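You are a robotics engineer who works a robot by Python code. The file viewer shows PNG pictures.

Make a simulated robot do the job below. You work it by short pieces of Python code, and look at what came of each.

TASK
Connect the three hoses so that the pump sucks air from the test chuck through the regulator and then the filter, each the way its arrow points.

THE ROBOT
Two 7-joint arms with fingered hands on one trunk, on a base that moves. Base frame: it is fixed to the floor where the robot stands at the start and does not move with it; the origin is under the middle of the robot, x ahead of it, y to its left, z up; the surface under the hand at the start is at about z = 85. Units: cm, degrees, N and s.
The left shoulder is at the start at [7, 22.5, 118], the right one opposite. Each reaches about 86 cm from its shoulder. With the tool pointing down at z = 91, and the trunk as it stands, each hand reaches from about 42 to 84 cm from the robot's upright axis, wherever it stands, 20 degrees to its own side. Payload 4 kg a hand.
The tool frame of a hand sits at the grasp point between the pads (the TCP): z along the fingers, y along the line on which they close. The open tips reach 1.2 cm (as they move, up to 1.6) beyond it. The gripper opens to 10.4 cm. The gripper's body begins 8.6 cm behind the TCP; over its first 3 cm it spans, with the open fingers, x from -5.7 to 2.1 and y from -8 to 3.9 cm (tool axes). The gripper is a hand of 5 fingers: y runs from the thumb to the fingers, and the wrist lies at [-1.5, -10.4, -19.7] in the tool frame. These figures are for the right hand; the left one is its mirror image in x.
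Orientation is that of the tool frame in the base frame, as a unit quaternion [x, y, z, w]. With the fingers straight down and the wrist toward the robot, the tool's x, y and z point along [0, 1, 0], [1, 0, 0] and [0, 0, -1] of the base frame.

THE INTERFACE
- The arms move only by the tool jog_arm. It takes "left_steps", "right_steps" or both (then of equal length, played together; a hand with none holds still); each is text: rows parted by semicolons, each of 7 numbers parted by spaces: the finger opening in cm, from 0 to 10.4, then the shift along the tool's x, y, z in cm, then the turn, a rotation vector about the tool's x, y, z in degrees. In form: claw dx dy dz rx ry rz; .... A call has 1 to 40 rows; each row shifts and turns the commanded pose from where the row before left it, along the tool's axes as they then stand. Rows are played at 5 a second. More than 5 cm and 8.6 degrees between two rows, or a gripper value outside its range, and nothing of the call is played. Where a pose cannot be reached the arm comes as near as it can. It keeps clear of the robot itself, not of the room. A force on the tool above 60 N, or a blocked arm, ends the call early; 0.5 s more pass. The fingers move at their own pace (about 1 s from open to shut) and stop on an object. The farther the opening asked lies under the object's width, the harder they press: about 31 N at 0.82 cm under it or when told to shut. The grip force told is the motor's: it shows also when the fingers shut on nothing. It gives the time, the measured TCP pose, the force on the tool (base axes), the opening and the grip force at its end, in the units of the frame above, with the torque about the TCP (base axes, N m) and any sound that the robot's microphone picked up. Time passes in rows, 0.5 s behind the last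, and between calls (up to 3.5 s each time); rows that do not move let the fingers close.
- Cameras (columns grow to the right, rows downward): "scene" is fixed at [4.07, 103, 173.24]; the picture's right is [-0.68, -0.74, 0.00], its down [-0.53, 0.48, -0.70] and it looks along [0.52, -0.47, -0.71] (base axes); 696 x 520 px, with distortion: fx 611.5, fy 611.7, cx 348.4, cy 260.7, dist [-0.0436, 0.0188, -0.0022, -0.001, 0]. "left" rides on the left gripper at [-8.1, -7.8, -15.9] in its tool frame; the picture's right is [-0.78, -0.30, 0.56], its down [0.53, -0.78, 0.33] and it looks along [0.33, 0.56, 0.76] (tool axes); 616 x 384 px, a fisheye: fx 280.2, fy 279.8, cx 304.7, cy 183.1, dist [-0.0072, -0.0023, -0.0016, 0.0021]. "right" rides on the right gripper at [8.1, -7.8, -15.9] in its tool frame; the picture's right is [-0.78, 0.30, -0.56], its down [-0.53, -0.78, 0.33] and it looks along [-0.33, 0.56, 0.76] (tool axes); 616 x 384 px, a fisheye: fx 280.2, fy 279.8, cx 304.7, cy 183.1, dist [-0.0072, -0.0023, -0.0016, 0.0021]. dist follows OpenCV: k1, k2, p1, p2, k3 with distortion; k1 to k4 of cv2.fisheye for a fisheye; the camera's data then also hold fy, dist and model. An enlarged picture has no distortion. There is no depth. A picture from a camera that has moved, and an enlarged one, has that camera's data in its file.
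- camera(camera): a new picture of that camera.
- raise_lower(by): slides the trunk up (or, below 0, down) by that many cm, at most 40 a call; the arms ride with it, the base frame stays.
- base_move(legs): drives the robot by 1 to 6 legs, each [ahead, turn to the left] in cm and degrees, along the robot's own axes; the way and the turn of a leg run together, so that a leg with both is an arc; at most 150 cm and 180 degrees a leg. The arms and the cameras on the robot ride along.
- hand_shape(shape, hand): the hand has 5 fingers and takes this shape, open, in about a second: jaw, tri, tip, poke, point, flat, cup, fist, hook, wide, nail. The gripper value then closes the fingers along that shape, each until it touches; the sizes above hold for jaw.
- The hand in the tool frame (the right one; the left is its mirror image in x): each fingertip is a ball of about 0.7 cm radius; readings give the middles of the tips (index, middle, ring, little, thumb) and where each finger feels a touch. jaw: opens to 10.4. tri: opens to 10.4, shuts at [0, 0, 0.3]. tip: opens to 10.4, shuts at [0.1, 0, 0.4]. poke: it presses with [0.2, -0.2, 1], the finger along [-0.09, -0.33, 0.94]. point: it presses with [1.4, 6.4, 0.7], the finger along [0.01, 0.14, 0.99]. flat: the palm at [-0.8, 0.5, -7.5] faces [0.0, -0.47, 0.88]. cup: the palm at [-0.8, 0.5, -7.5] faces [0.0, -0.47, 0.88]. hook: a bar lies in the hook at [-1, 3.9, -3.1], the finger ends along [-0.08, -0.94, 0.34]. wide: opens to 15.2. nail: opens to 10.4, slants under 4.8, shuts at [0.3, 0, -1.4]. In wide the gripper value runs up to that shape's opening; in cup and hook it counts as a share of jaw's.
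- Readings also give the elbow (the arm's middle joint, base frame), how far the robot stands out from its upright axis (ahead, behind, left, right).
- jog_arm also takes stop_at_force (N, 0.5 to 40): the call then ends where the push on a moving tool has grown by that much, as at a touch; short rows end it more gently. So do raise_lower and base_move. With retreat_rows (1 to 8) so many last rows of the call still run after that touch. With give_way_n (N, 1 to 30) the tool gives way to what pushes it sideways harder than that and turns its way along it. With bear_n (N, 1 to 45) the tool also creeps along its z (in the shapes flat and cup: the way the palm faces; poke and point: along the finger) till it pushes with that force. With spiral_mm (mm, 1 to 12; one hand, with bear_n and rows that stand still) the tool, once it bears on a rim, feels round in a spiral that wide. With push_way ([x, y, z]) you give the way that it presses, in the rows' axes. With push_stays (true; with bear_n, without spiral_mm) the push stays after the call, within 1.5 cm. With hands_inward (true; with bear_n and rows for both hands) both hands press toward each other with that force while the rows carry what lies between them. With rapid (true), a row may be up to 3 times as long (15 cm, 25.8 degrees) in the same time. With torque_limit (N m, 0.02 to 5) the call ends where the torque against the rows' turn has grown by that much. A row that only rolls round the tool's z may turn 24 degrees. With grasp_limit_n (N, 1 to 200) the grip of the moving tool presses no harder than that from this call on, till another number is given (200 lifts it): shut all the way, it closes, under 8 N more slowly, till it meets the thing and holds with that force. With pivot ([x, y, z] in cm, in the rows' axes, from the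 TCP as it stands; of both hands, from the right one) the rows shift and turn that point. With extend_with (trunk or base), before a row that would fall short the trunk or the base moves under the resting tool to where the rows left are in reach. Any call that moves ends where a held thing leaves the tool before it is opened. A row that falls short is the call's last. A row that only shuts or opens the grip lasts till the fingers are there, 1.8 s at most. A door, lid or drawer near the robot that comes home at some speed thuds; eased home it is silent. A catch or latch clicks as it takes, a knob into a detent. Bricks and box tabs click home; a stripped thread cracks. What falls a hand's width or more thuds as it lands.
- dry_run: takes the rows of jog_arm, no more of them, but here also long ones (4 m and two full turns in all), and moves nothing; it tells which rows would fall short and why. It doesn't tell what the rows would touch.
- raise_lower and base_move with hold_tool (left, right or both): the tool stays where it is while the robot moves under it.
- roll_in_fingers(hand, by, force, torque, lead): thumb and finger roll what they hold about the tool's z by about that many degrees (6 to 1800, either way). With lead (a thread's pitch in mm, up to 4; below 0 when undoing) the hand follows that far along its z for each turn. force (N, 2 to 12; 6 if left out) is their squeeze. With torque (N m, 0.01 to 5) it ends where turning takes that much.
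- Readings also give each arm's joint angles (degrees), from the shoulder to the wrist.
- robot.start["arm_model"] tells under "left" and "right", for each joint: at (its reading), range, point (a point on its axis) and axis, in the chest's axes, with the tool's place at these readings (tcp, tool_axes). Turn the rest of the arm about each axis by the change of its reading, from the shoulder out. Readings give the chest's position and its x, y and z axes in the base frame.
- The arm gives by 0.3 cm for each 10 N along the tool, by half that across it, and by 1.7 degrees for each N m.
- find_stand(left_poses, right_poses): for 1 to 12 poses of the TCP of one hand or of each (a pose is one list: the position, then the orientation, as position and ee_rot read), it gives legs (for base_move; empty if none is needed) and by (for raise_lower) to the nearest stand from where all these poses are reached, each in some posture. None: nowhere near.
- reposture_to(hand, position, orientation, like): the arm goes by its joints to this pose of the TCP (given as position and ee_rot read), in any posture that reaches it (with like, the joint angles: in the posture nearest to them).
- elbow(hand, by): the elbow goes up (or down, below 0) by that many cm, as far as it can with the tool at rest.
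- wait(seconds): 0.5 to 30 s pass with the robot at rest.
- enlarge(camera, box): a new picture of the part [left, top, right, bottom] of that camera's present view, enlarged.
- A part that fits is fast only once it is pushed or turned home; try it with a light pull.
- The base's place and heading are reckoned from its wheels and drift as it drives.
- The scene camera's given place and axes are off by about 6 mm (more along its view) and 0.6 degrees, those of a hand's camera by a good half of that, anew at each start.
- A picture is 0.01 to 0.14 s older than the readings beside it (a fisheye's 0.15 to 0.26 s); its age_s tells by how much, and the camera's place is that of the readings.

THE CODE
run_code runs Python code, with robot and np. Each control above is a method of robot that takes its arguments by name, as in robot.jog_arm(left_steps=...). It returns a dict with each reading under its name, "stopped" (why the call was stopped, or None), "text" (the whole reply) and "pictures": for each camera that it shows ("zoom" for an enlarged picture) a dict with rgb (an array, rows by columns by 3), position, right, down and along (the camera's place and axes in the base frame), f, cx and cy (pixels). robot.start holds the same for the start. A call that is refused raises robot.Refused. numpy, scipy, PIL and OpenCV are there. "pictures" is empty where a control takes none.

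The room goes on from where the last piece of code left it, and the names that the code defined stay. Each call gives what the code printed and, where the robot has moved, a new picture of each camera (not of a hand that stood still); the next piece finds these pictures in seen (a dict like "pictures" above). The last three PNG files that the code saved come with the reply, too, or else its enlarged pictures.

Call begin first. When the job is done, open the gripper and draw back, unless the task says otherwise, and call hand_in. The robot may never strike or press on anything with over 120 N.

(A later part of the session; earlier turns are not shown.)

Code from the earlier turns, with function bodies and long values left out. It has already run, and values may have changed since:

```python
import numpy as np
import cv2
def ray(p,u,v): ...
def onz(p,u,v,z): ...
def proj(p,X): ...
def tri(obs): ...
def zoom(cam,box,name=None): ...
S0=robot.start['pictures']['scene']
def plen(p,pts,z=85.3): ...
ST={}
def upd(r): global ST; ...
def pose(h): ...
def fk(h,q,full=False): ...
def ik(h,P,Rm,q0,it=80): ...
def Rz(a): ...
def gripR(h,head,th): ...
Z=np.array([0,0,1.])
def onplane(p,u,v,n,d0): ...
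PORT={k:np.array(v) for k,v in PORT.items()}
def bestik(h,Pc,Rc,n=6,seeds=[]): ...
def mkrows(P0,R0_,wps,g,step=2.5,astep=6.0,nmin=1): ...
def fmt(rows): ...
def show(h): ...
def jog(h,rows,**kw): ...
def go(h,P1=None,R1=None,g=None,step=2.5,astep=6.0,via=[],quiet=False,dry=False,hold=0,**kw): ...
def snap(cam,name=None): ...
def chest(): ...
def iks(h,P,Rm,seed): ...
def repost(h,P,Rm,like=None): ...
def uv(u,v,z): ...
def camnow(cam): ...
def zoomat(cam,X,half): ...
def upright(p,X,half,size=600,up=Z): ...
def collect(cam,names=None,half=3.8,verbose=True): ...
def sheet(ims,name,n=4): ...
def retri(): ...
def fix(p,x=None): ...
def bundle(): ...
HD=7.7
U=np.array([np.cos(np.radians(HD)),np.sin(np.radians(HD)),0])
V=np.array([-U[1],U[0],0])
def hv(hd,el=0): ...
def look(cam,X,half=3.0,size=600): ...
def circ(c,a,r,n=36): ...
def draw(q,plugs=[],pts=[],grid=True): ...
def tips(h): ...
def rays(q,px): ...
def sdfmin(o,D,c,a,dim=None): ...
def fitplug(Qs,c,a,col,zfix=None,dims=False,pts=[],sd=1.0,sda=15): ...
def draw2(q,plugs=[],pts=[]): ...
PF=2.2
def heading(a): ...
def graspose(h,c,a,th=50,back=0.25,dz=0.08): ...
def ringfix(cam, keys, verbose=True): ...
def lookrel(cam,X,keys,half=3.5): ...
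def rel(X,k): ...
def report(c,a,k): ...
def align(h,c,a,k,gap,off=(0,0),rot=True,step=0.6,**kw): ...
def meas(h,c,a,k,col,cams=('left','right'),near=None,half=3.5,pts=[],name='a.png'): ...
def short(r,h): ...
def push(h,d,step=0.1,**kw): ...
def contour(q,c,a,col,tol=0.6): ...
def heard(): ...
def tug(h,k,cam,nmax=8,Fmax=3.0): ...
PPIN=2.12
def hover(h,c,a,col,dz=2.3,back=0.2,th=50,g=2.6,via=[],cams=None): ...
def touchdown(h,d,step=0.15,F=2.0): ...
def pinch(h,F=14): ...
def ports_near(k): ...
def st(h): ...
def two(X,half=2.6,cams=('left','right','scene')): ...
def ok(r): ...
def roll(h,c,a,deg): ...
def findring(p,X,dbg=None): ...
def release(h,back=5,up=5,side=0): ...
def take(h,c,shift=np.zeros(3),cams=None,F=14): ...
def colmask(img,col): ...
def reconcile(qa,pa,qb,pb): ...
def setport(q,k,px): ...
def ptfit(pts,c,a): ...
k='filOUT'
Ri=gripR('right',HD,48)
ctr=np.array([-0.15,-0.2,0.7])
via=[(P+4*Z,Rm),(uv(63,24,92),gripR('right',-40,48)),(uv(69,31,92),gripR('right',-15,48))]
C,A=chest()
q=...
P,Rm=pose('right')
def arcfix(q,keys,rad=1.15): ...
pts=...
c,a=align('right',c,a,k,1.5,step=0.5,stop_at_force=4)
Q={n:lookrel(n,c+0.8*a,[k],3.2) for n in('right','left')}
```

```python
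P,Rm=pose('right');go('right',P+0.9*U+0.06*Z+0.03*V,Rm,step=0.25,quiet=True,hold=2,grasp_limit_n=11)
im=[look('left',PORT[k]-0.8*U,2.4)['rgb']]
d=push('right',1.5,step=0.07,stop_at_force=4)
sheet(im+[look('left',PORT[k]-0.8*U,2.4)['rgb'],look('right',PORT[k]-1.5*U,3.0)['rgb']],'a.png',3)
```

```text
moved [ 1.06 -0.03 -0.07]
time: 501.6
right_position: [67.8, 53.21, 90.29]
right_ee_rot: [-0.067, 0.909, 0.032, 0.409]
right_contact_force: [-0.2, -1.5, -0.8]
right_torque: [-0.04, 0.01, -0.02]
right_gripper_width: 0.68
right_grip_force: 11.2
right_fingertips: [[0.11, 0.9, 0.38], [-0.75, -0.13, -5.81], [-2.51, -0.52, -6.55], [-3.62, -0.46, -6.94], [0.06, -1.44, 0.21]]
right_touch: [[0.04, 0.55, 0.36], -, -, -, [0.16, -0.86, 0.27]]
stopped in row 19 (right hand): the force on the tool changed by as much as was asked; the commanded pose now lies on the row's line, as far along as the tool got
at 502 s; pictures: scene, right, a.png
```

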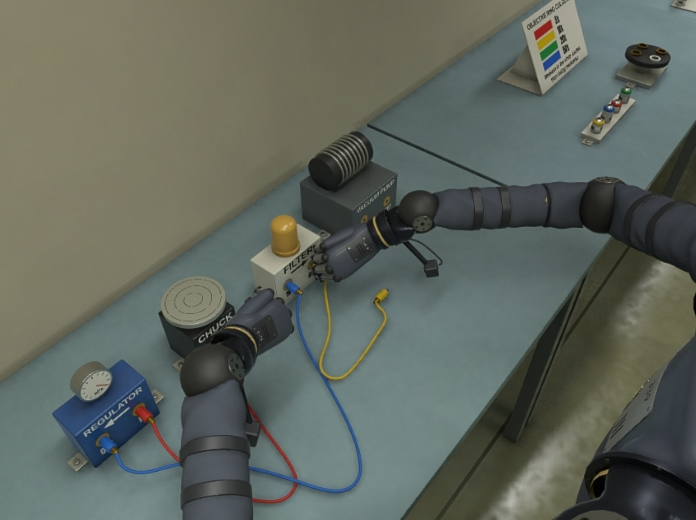

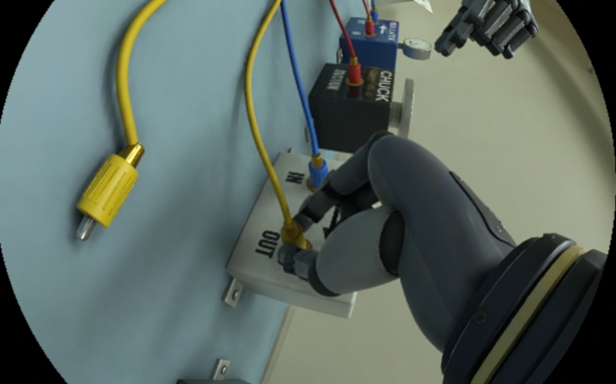

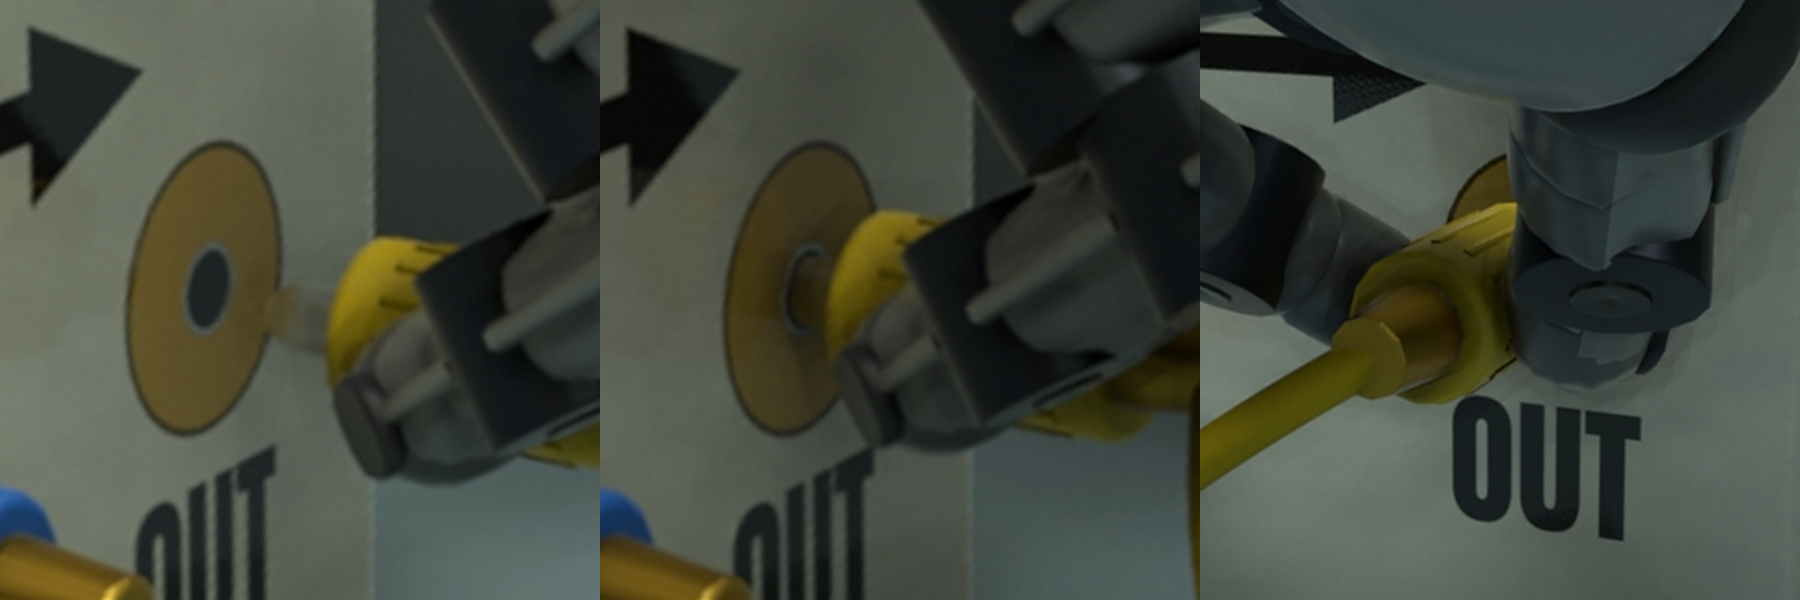

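```python
P,Rm=pose('right');go('right',P-0.08*V,Rm,quiet=True,hold=1)
d=push('right',1.4,step=0.1,stop_at_force=16,grasp_limit_n=18)
r=jog('right',[[0,0,0,0,0,0,0]]*1,grasp_limit_n=8);st('right');print(heard())
sheet([look('left',PORT[k]-0.8*U,2.4)['rgb'],look('right',PORT[k]-1.5*U,3.0)['rgb']],'a.png',2)
```

```text
moved [0.8  0.01 0.  ]
time: 505.6
right_position: [68.51, 53.35, 90.38]
right_ee_rot: [-0.07, 0.91, 0.033, 0.408]
right_contact_force: [-13.2, -1.1, 0.7]
right_torque: [-0.04, 0.05, 0.0]
right_gripper_width: 0.56
right_grip_force: 18.5
right_fingertips: [[0.13, 0.91, 0.33], [-0.74, -0.22, -5.94], [-2.49, -0.4, -6.48], [-3.66, -0.46, -7.09], [0.22, -1.29, 0.25]]
right_touch: [[0.11, 0.61, 0.42], -, -, -, [0.12, -0.91, 0.34]]
heard: snap
  w 0.55 gf 10.1 tips [0.13, 0.91, 0.33] [0.11, -1.36, 0.29] touch [[0.07, 0.46, 0.44], [0.07, -0.86, 0.33]] F [-11.2, -1.6, 1.2] None
[]
at 506 s; pictures: scene, right, a.png
```

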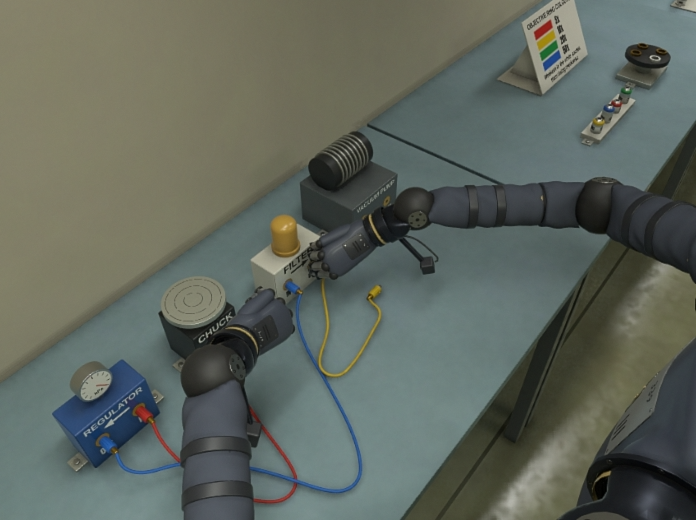

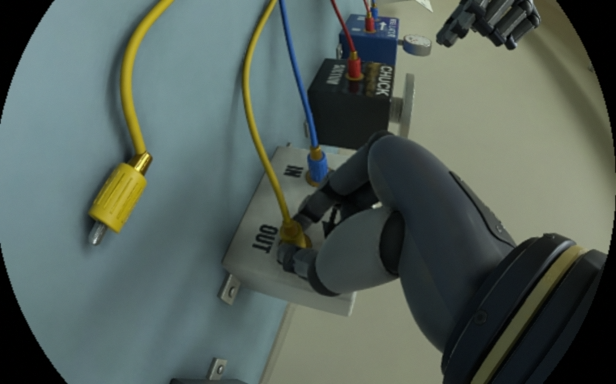

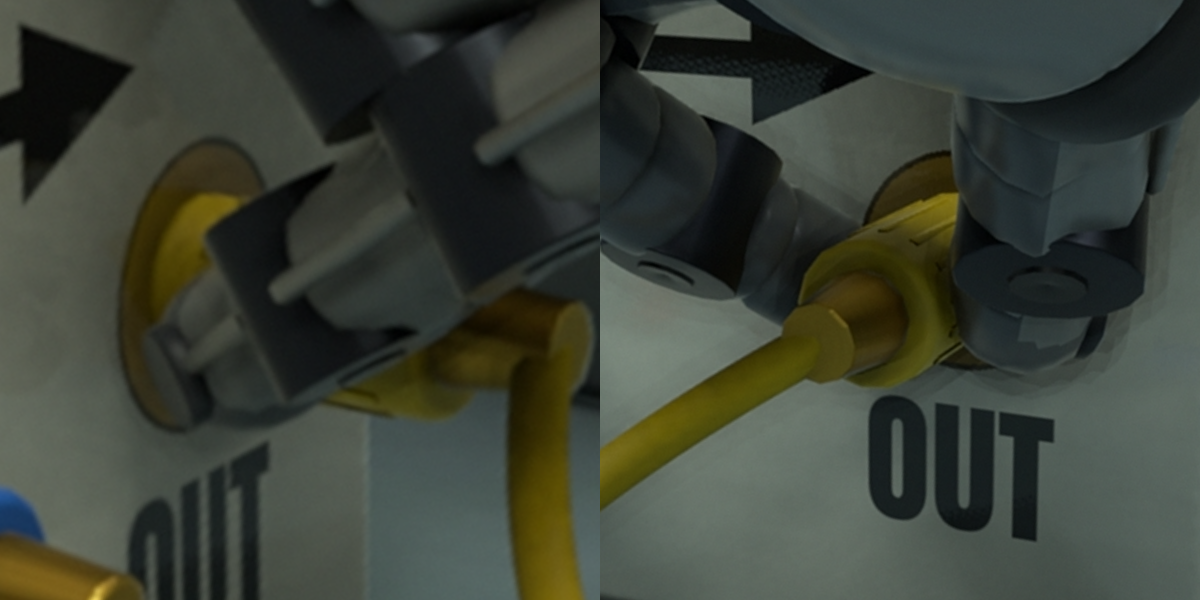

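```python
P,Rm=pose('right');go('right',P-0.65*U,Rm,step=0.1,quiet=True)
im1=tug('right',k,'left',9,2.0)
release('right',6,7,-2)
ok(go('left',uv(62,72,103),gripR('left',-12,50),hold=1))
ok(go('right',uv(66,30,100),gripR('right',-15,35),hold=2))
upd(robot.wait(seconds=0.5))
sheet([im1,look('left',PORT[k]-1.2*U+3*V,4.5)['rgb'],look('right',PORT[k]-1.2*U+3*V,6)['rgb']],'a.png',3)
```

```text
0 pull -1.14 [-1.12 -0.24 -0.88] 3.8 0.46 []
1 pull -1.07 [-1.04 -0.3  -0.39] 3.7 0.46 []
2 pull 0.29 [0.28 0.11 0.12] 3.5 0.48 []
3 pull 1.39 [1.24 1.24 0.86] 3.5 0.48 []
4 pull 2.77 [2.64 1.13 0.84] 8.1 0.56 []
right P [62.64 50.48 97.33] q [61.5, 43.7, -65.8, 100.8, 65.6, -39.0, -55.8] F [-0.1, 0.0, -0.4] w 3.07 gf 0.0 stop None
  err [ 0.03 -0.08 -0.09] 0.0
[] []
left P [ 51.83  79.5  102.87] q [53.5, 64.7, -49.8, 108.8, 107.0, -47.8, -96.8] F [0.0, -0.4, -0.3] w 3.03 gf 0.1 stop None
  err [ 0.04 -0.16 -0.13] 0.21
right P [ 61.28  38.38 100.21] q [62.8, 55.4, -59.4, 108.1, 62.7, -54.8, -29.8] F [0.0, 1.0, 0.1] w 3.07 gf 0.1 stop None
  err [-0.11 -0.19  0.21] 0.46
at 524 s; pictures: scene, right, left, a.png
```

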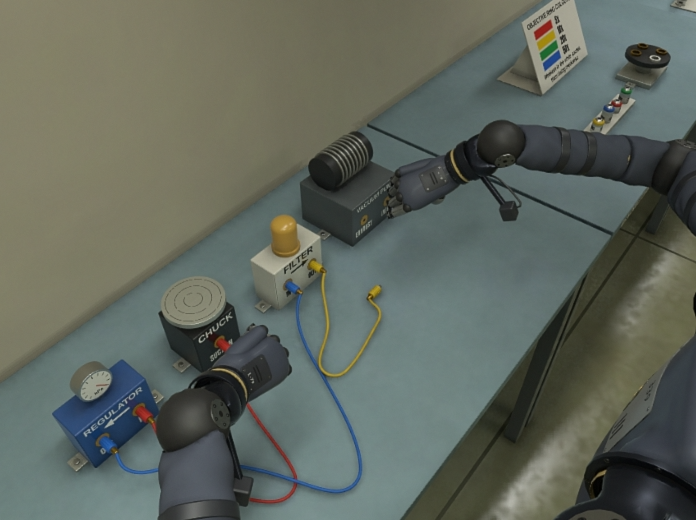

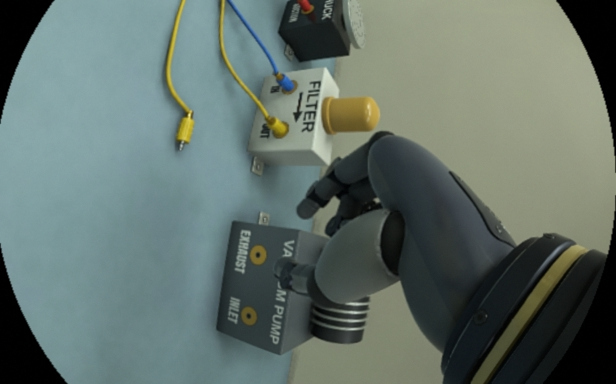

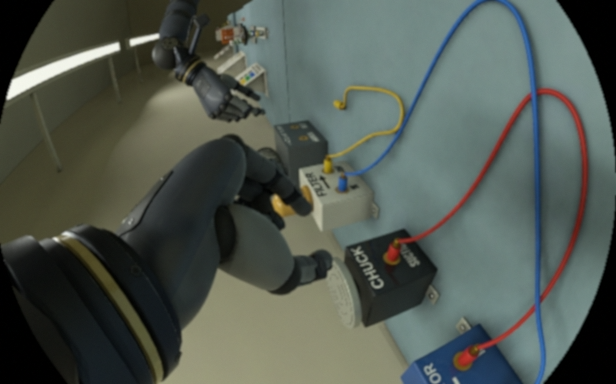

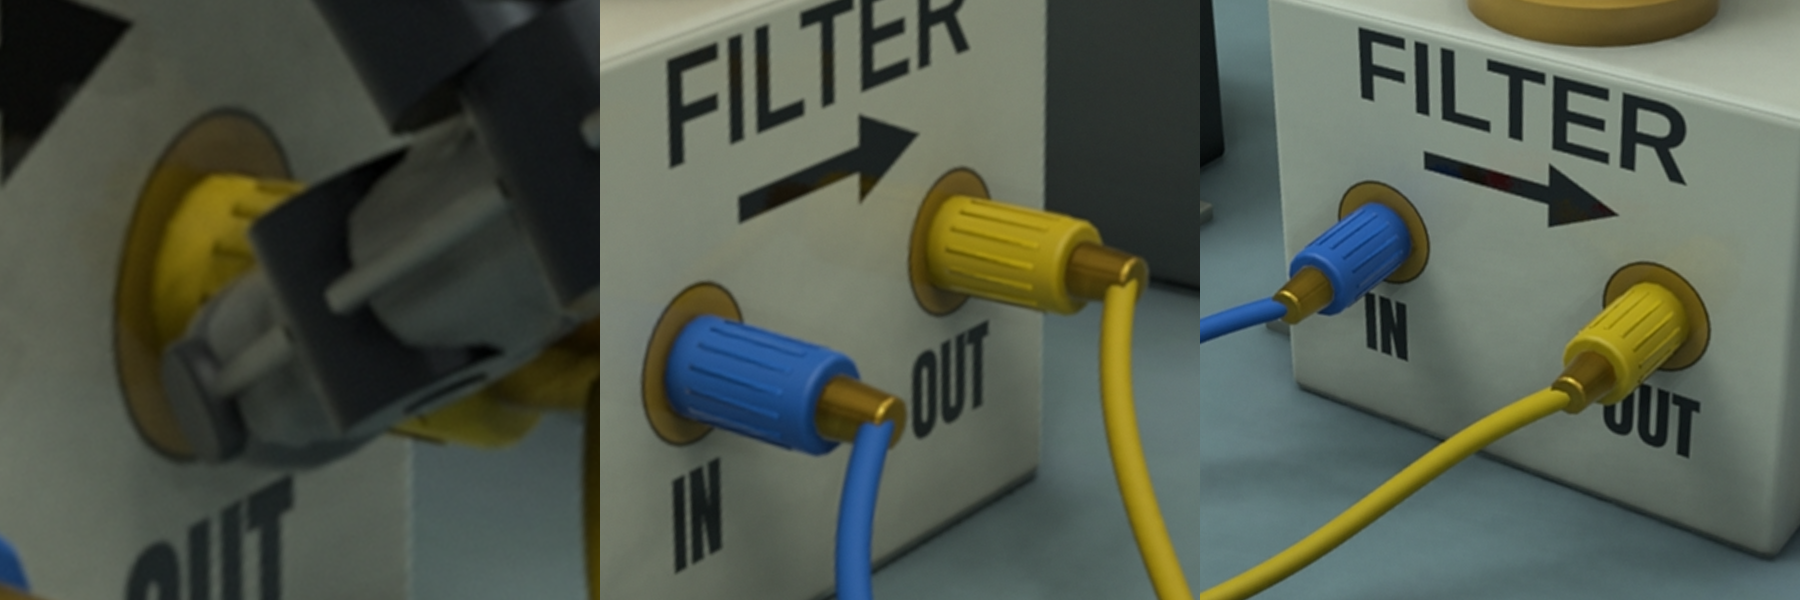

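```python
X2=onz(fix(S0),375,292,85.75)
q1=look('right',X2,4.5);q2=look('scene',X2,4.5)
c,a=fitplug([q1],X2,hv(-85),'yellow',zfix=85.72);print(c@U,c@V)
sheet([draw2(q1,[(c,a)]),draw2(q2,[(c,a)])],'b.png',2)
C,A=chest()
for dz in(0,10):
  for th in(47,15):
    o=bestik('right',A.T@(c-C-dz*Z),A.T@gripR('right',heading(a),th),5,[[60,30,-80,100,10,-90,40]])
    print(dz,th,[(round(m),np.round(q),(C+dz*Z+A@fk('right',q,True)[2][3]).round()) for m,q in o[:2]])
```

```text
fit [ 59.41  46.84  85.72 -77.63   0.02] n 113 med 0.041
65.14847769349521 38.46195572707865
0 47 [(22, array([ 32.,  -0., -41.,  84., -35., -93.,   9.]), array([26., 35., 92.])), (20, array([ 29.,  -3., -36.,  84., -39., -90.,   6.]), array([25., 37., 92.]))]
0 15 [(41, array([ 76.,  31., -96.,  95.,  36., -74.,  66.]), array([ 38.,  20., 112.])), (34, array([ 61.,  30., -76.,  95.,  26., -81.,  54.]), array([ 35.,  20., 106.]))]
10 47 [(26, array([ 44.,   9., -72.,  70., -13., -89.,  39.]), array([ 31.,  31., 106.])), (25, array([ 53.,  11., -87.,  70.,   1., -90.,  48.]), array([ 34.,  31., 110.]))]
10 15 [(43, array([ 47.,  25., -70.,  84.,  14., -72.,  51.]), array([ 32.,  22., 109.])), (41, array([ 35.,  19., -52.,  84.,   4., -74.,  38.]), array([ 28.,  25., 105.]))]
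at 524 s; pictures: b.png
```

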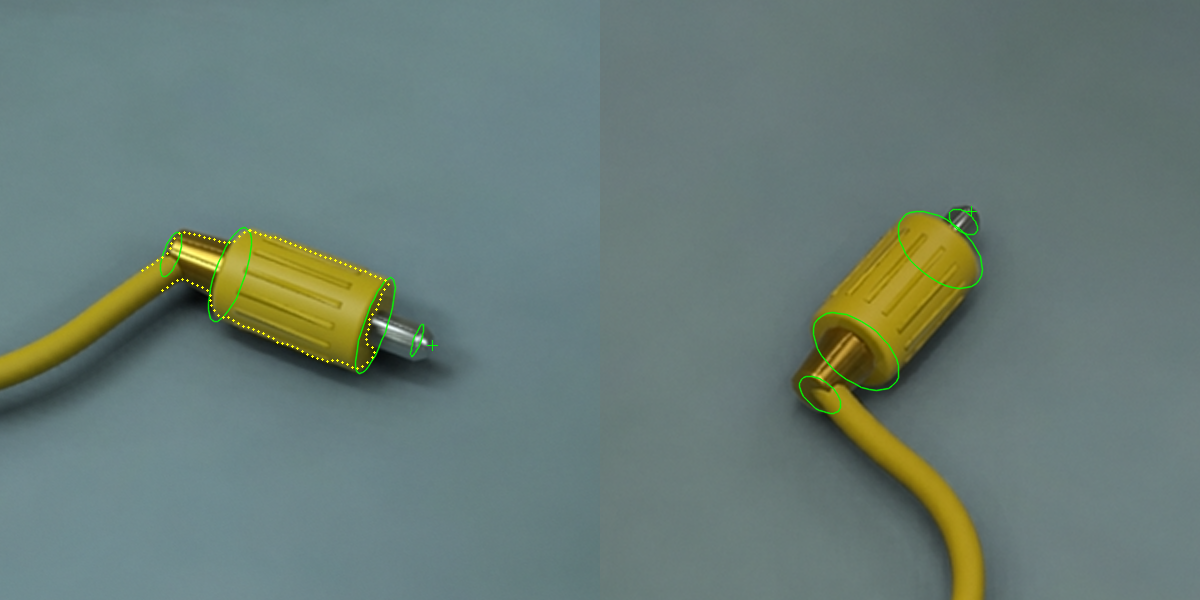

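```python
a=hv(-79);c=c+np.array([0.1,0,0])
Pg,Rg=graspose('right',c,a,47,0.15,0)
go('right',Pg,Rg,via=[(Pg+12*Z,Rg)],dry=True)
ok(go('right',Pg+12*Z,Rg,g=2.7,astep=4));print(ST['right_elbow'])
c1,a1,Q=hover('right',c,a,'yellow',back=0.15,th=47,g=2.7,cams=('right','left','scene'));print(ST['right_elbow'])
```

```text
every row is in reach
right fingertips at the last pose, as now bent (base frame): [[61.8, 47.6, 85.6], [58.5, 50.2, 89.8], [58.3, 49.6, 91.5], [58.3, 49.3, 92.8], [57.3, 46.7, 85.7]]
right P [59.56 47.47 97.83] q [65.5, 13.9, -71.6, 91.5, 7.1, -113.1, 30.2] F [-0.1, 0.1, -0.3] w 2.79 gf 0.2 stop None
  err [ 0.08  0.26 -0.16] 0.39
[38.16, 28.92, 106.95]
right P [59.34 47.27 88.37] q [58.3, 13.5, -76.7, 85.1, 2.6, -105.2, 37.0] F [-0.2, -0.4, 0.1] w 2.79 gf 0.0 stop None
  err [-0.14  0.06  0.08] 0.27
fit [ 59.43  46.93  85.68 -77.95  -0.21] n 104 med 0.022
[36.12, 29.33, 102.94]
at 531 s; pictures: scene, right, a.png
```

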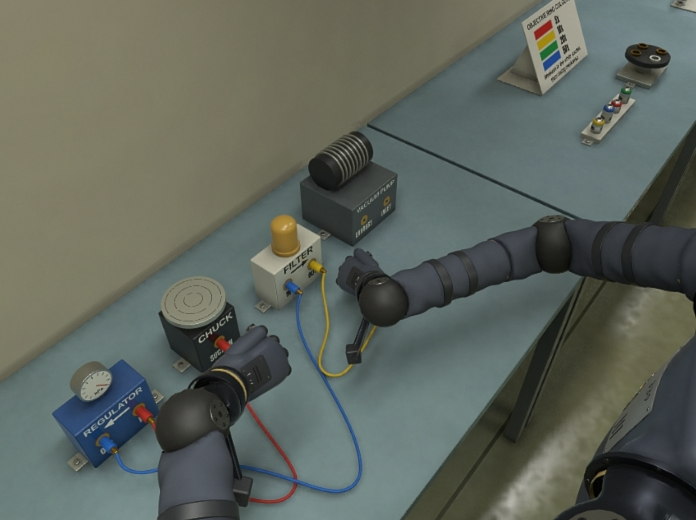

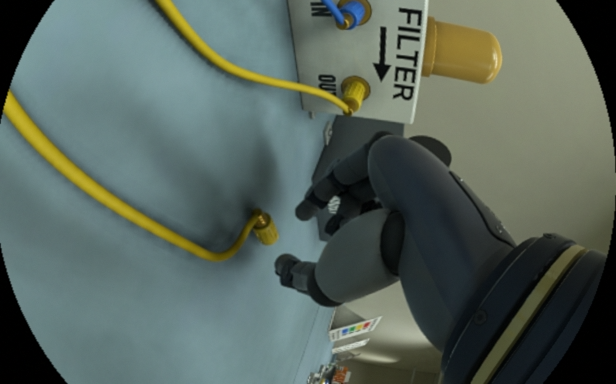

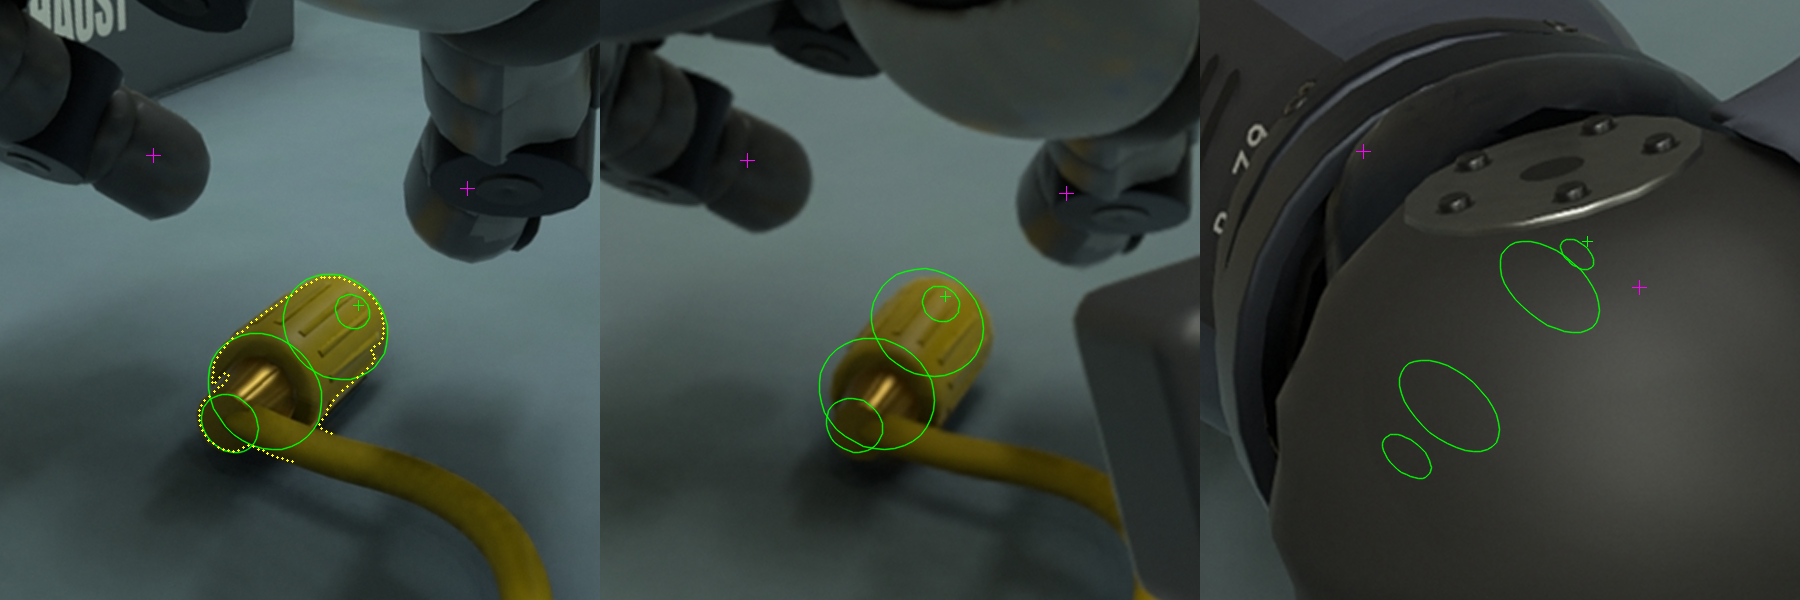

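```python
take('right',c1,0.12*np.cross(Z,a1),cams=('right','left'),F=16)
```

```text
down to [59.49 47.27 86.01] True [[0.27, 2.3, 1.28], None, None, None, [0.28, -2.49, 1.2]] [0.2, 0.3, 1.2]
  w 0.95 gf 4.8 tips [0.13, 1.15, 0.5] [0.05, -1.46, 0.26] touch [[0.2, 0.91, 0.71], [0.03, -0.74, 0.31]] F [0.9, -0.6, 2.6] None
  w 0.95 gf 3.2 tips [0.13, 1.15, 0.5] [-0.01, -1.55, 0.32] touch [[0.11, 0.66, 0.54], [0.06, -0.85, 0.31]] F [0.1, -0.4, -0.1] None
  w 0.94 gf 7.2 tips [0.09, 1.05, 0.4] [0.02, -1.35, 0.27] touch [[0.14, 0.58, 0.37], [0.06, -0.84, 0.32]] F [-0.3, -0.3, 0.3] None
at 540 s; pictures: scene, right, b.png
```

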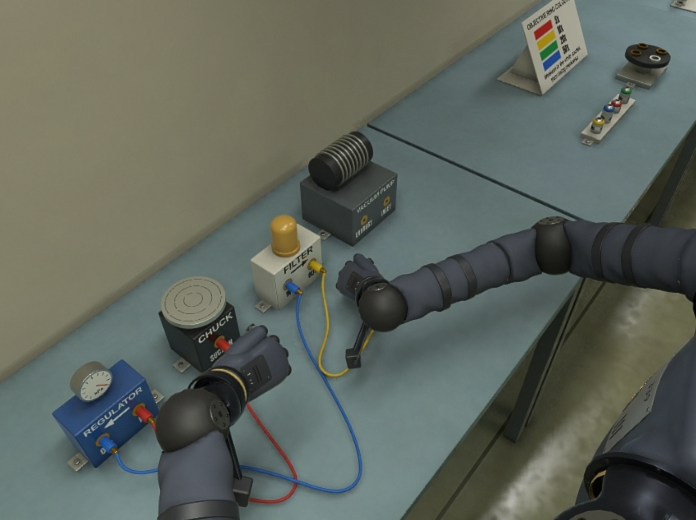

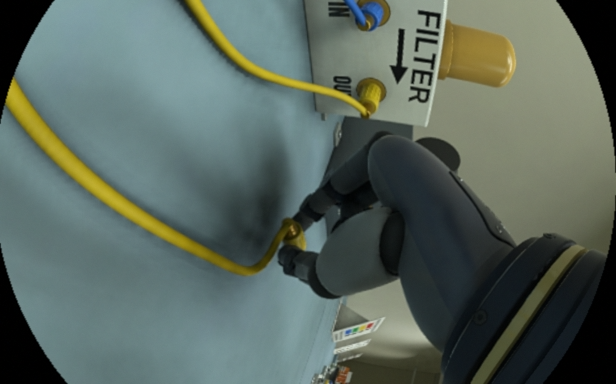

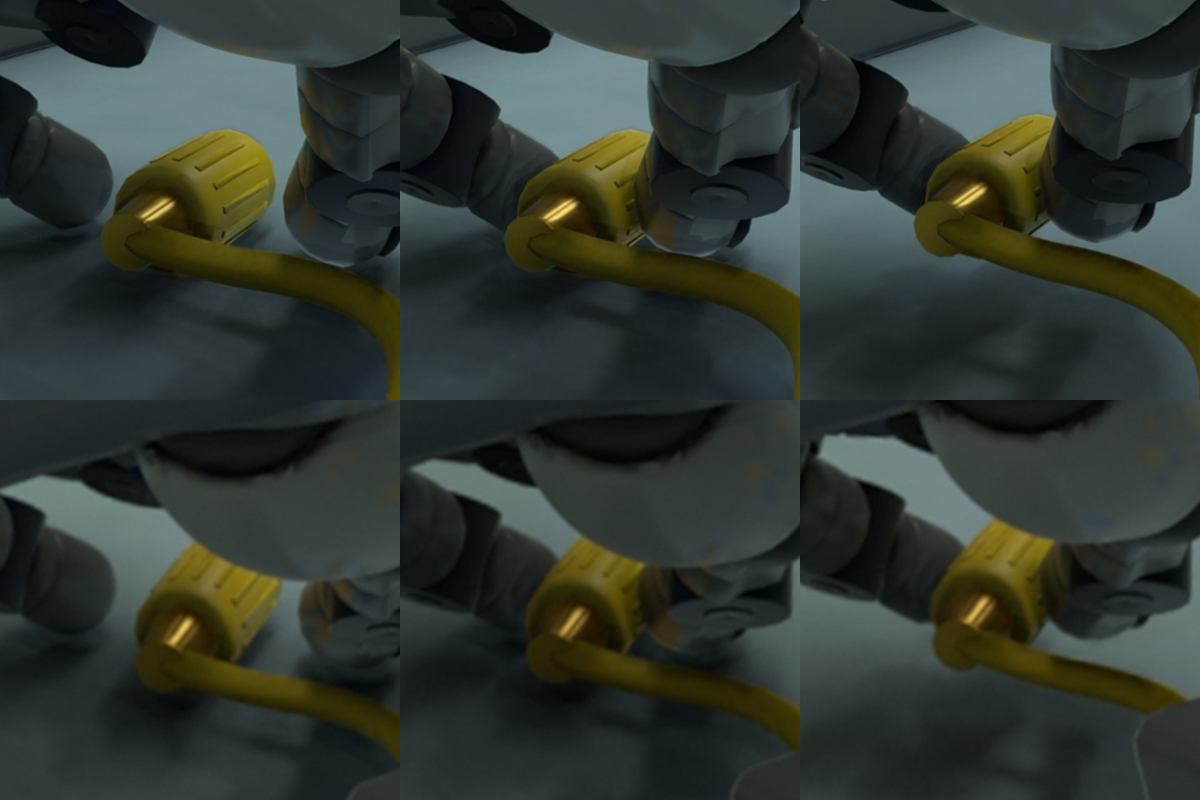

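```python
k='inlet';Ri=gripR('right',HD,47);ctr=np.array([-0.15,-0.15,0.7])
P,Rm=pose('right')
via=[(P+4*Z,Rm),(uv(64,29,92),gripR('right',-55,47)),(uv(66,21,92),gripR('right',-20,47))]
go('right',PORT[k]-7.0*U-Ri@ctr,Ri,via=via,dry=True)
ok(go('right',PORT[k]-7.0*U-Ri@ctr,Ri,via=via,step=0.9,astep=2.5,hold=1));st('right')
go('left',uv(67,44,101),gripR('left',-12,55),dry=True)
ok(go('left',uv(67,44,101),gripR('left',-12,55),hold=2))
P,Rm=pose('right')
c,a,Q=meas('right',P+Rm@ctr,U,k,'yellow',cams=('right','left'))
sheet([draw(q,[(c,a)],[PORT[k]]) for q in Q.values()],'a.png',2)
```

```text
every row is in reach
right fingertips at the last pose, as now bent (base frame): [[65.7, 30.0, 89.8], [62.0, 28.3, 94.7], [62.7, 28.0, 96.4], [63.1, 28.1, 97.6], [66.0, 27.6, 89.9]]
right P [65.57 28.74 90.26] q [65.0, 63.1, -81.1, 82.8, 129.3, -31.0, -120.8] F [-0.2, -0.1, -0.5] w 0.86 gf 7.4 stop None
  err [-0.05 -0.24  0.07] 0.25
  w 0.86 gf 7.4 tips [0.2, 1.1, 0.51] [0.28, -1.42, 0.3] touch [[0.2, 0.69, 0.48], [0.3, -0.79, 0.33]] F [-0.2, -0.1, -0.5] None
every row is in reach
left fingertips at the last pose, as now bent (base frame): [[60.4, 50.3, 100.7], [57.4, 53.6, 104.4], [57.7, 53.8, 106.1], [57.8, 53.9, 107.4], [61.3, 54.7, 100.8]]
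left P [ 60.66  52.55 100.96] q [63.5, 22.1, -65.3, 94.5, 61.7, -42.1, -62.3] F [0.5, 0.7, 0.0] w 3.03 gf 0.1 stop None
  err [ 0.16 -0.03 -0.04] 0.28
right no ring
left inlet shift [-0.19 -0.12 -0.1 ] radius 1.134
fit [65.73 28.67 89.61  6.73 -1.  ] n 194 med 0.022
tip rel (u,v,z) [-5.42 -0.2  -0.25] yaw -1.0 pitch -1.0
at 553 s; pictures: scene, right, left, a.png
```

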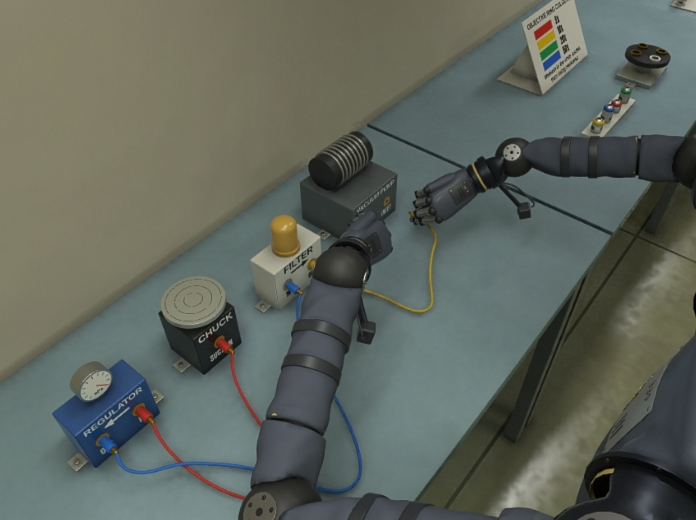

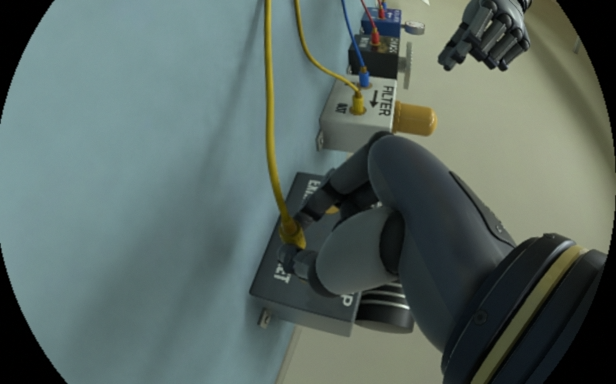

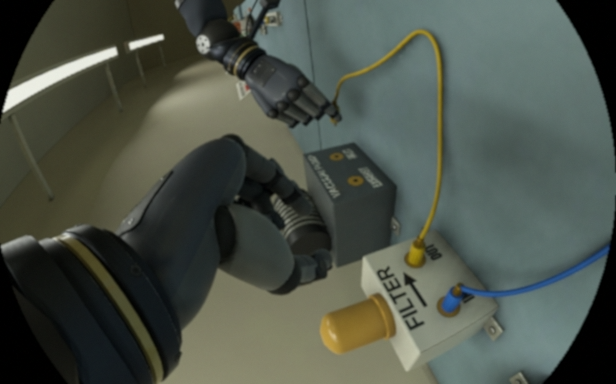

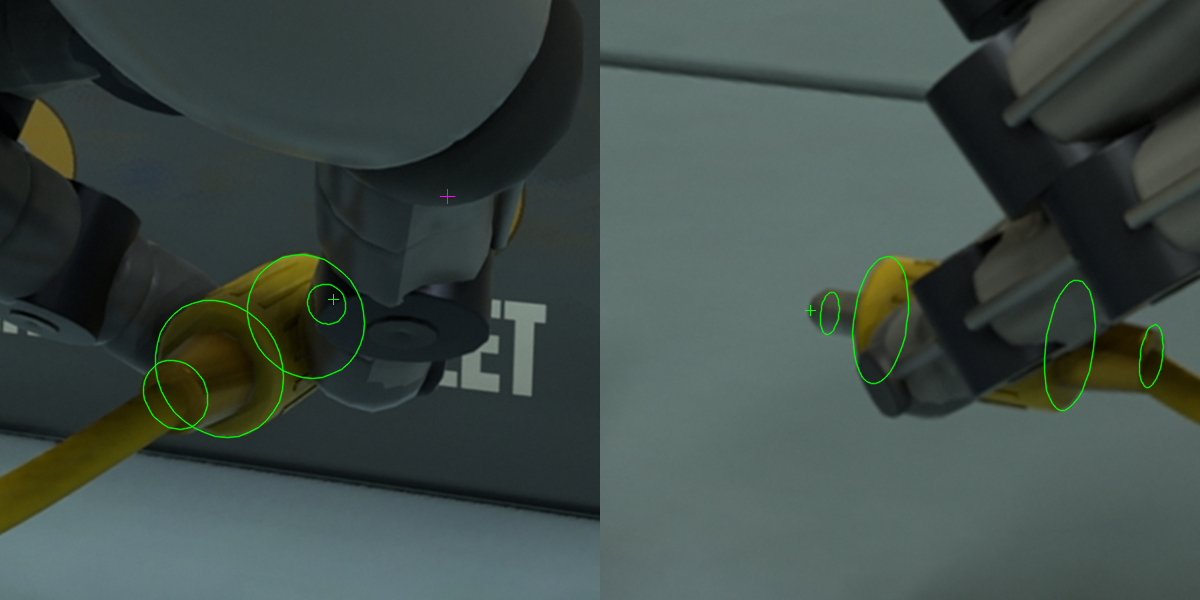

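```python
arcfix(Q['right'],['inlet','exh'],rad=1.16)
pts=[(Q['right'],-PF,176,397),(Q['right'],-1.2,218,368),(Q['left'],PPIN,208,310),(Q['left'],-PF,551,359),(Q['left'],1.2,282,320)]
c,a=ptfit(pts,c,a);report(c,a,k)
c,a=align('right',c,a,k,1.3,step=0.5,stop_at_force=4)
upd(robot.wait(seconds=0.5))
Q={n:lookrel(n,c+0.8*a,[k],3.2) for n in('right','left','scene')}
sheet([draw(q,[(c,a)],[PORT[k]]) for q in Q.values()],'a.png',3)
```

```text
arc 39 [-0.02 -0.02]
res [-0.   -0.01 -0.    0.02  0.02 -0.    0.   -0.01 -0.02 -0.  ]
tip rel (u,v,z) [-5.42 -0.19 -0.24] yaw -0.4 pitch -0.3
right P [69.73 29.68 90.55] q [66.3, 55.8, -79.4, 71.8, 130.5, -35.3, -123.9] F [-0.4, 0.3, -0.3] w 0.88 gf 7.1 stop None
  err [0.11 0.18 0.08] 0.27
right no ring
left inlet shift [-0.19 -0.12 -0.11] radius 1.118
scene inlet shift [-0.   -0.01  0.01] radius 1.104
at 556 s; pictures: scene, right, a.png
```

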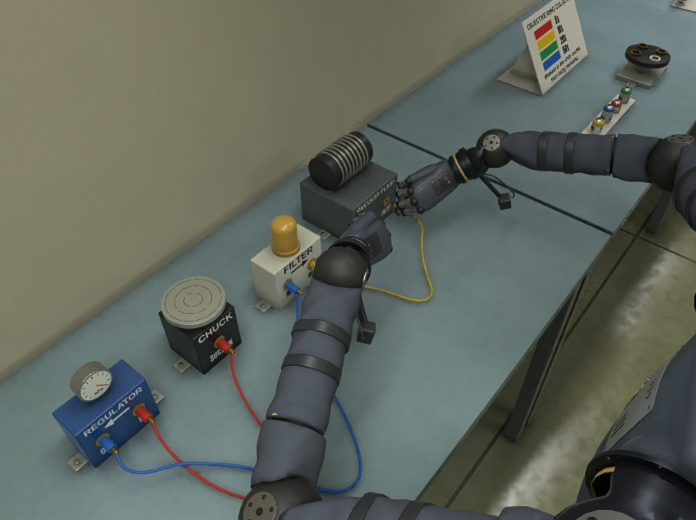

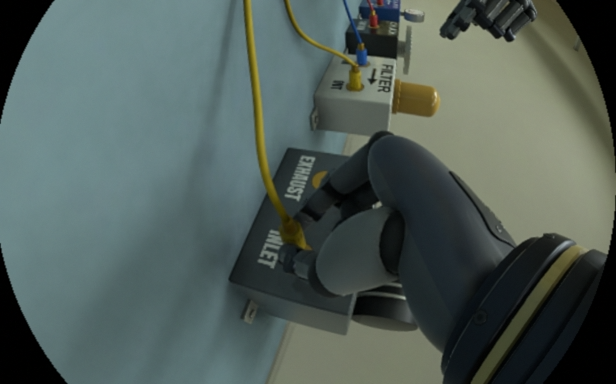

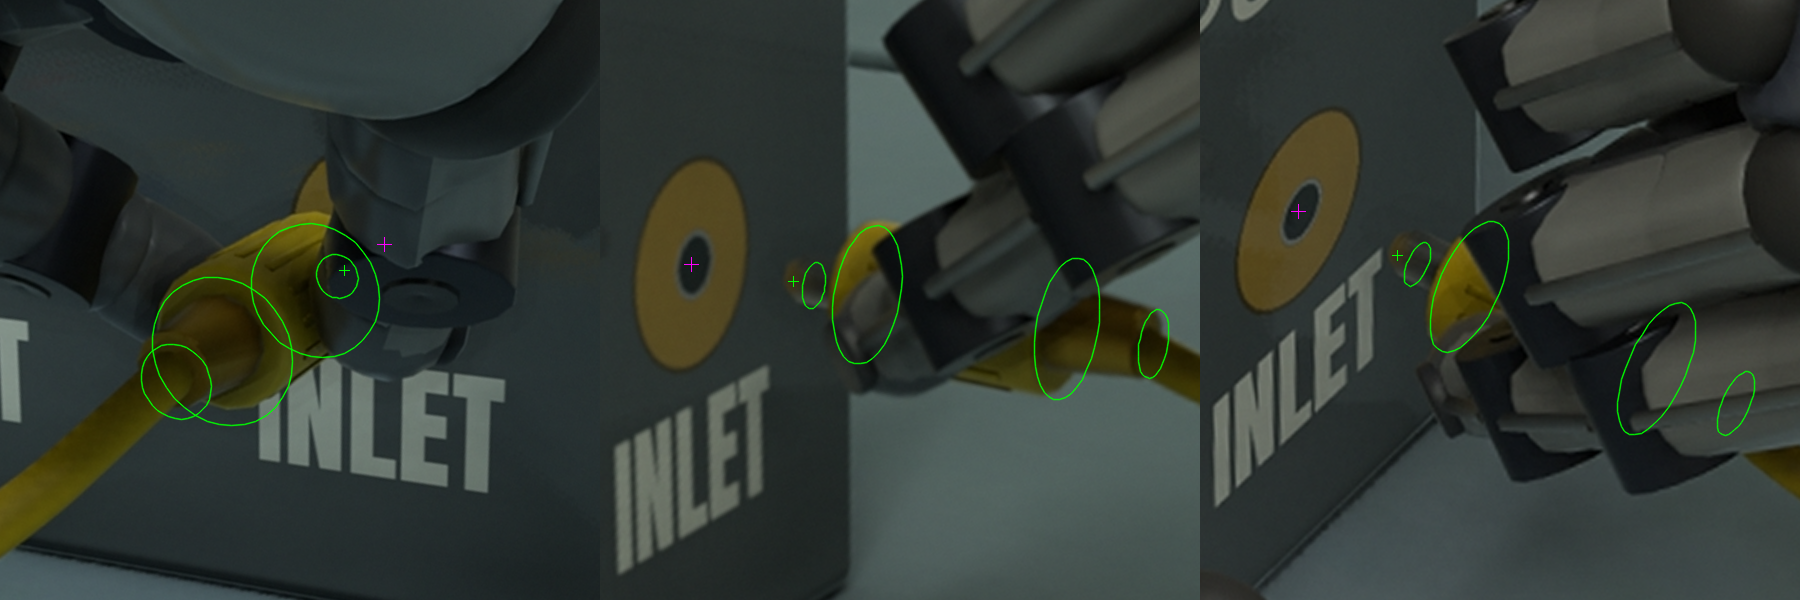

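```python
X,res=tri([(Q['left'],186,278),(Q['scene'],194,241)]);print(rel(X,k),res)
arcfix(Q['right'],['inlet','exh'],rad=1.16)
pts=[(Q['right'],-PF,172,369),(Q['right'],-1.2,220,336),(Q['left'],PPIN,186,278),(Q['left'],-PF,550,342),(Q['scene'],PPIN,194,241)]
c2,a2=ptfit(pts,c,a);report(c2,a2,k)
sheet([draw2(q,[(c2,a2)],[PORT[k]]) for q in Q.values()],'b.png',3)
e=rel(c2+PPIN*a2,k)
if np.hypot(e[1],e[2])<0.3:
    P,Rm=pose('right');go('right',P+0.6*U-e[1]*V-e[2]*Z,Rm,step=0.25,quiet=True,hold=2,grasp_limit_n=11)
    im=[look('left',PORT[k]-0.8*U,2.4)['rgb']]
    d=push('right',1.5,step=0.07,stop_at_force=4)
    sheet(im+[look('left',PORT[k]-0.8*U,2.4)['rgb'],look('right',PORT[k]-1.5*U,3.0)['rgb']],'a.png',3)
```

```text
[-1.08 -0.22 -0.05] [0.01, 0.01]
arc 34 [ 0.02 -0.1 ]
res [ 0.02 -0.01  0.01  0.01  0.04 -0.05 -0.04  0.01 -0.    0.07]
tip rel (u,v,z) [-1.25  0.    0.09] yaw -0.8 pitch 1.0
moved [1.08 0.1  0.23]
time: 561.4
right_position: [71.25, 29.92, 90.47]
right_ee_rot: [-0.064, 0.914, 0.029, 0.401]
right_contact_force: [-1.2, -1.0, -0.3]
right_torque: [0.02, 0.0, -0.02]
right_gripper_width: 0.91
right_grip_force: 10.8
right_fingertips: [[0.23, 1.01, 0.3], [-0.82, -0.18, -5.86], [-2.52, -0.53, -6.51], [-3.74, -0.5, -6.97], [0.04, -1.25, 0.23]]
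right_touch: [[0.26, 0.67, 0.4], -, -, -, [0.23, -0.81, 0.42]]
stopped in row 17 (right hand): the force on the tool changed by as much as was asked; the commanded pose now lies on the row's line, as far along as the tool got
at 561 s; pictures: scene, right, b.png, a.png
```

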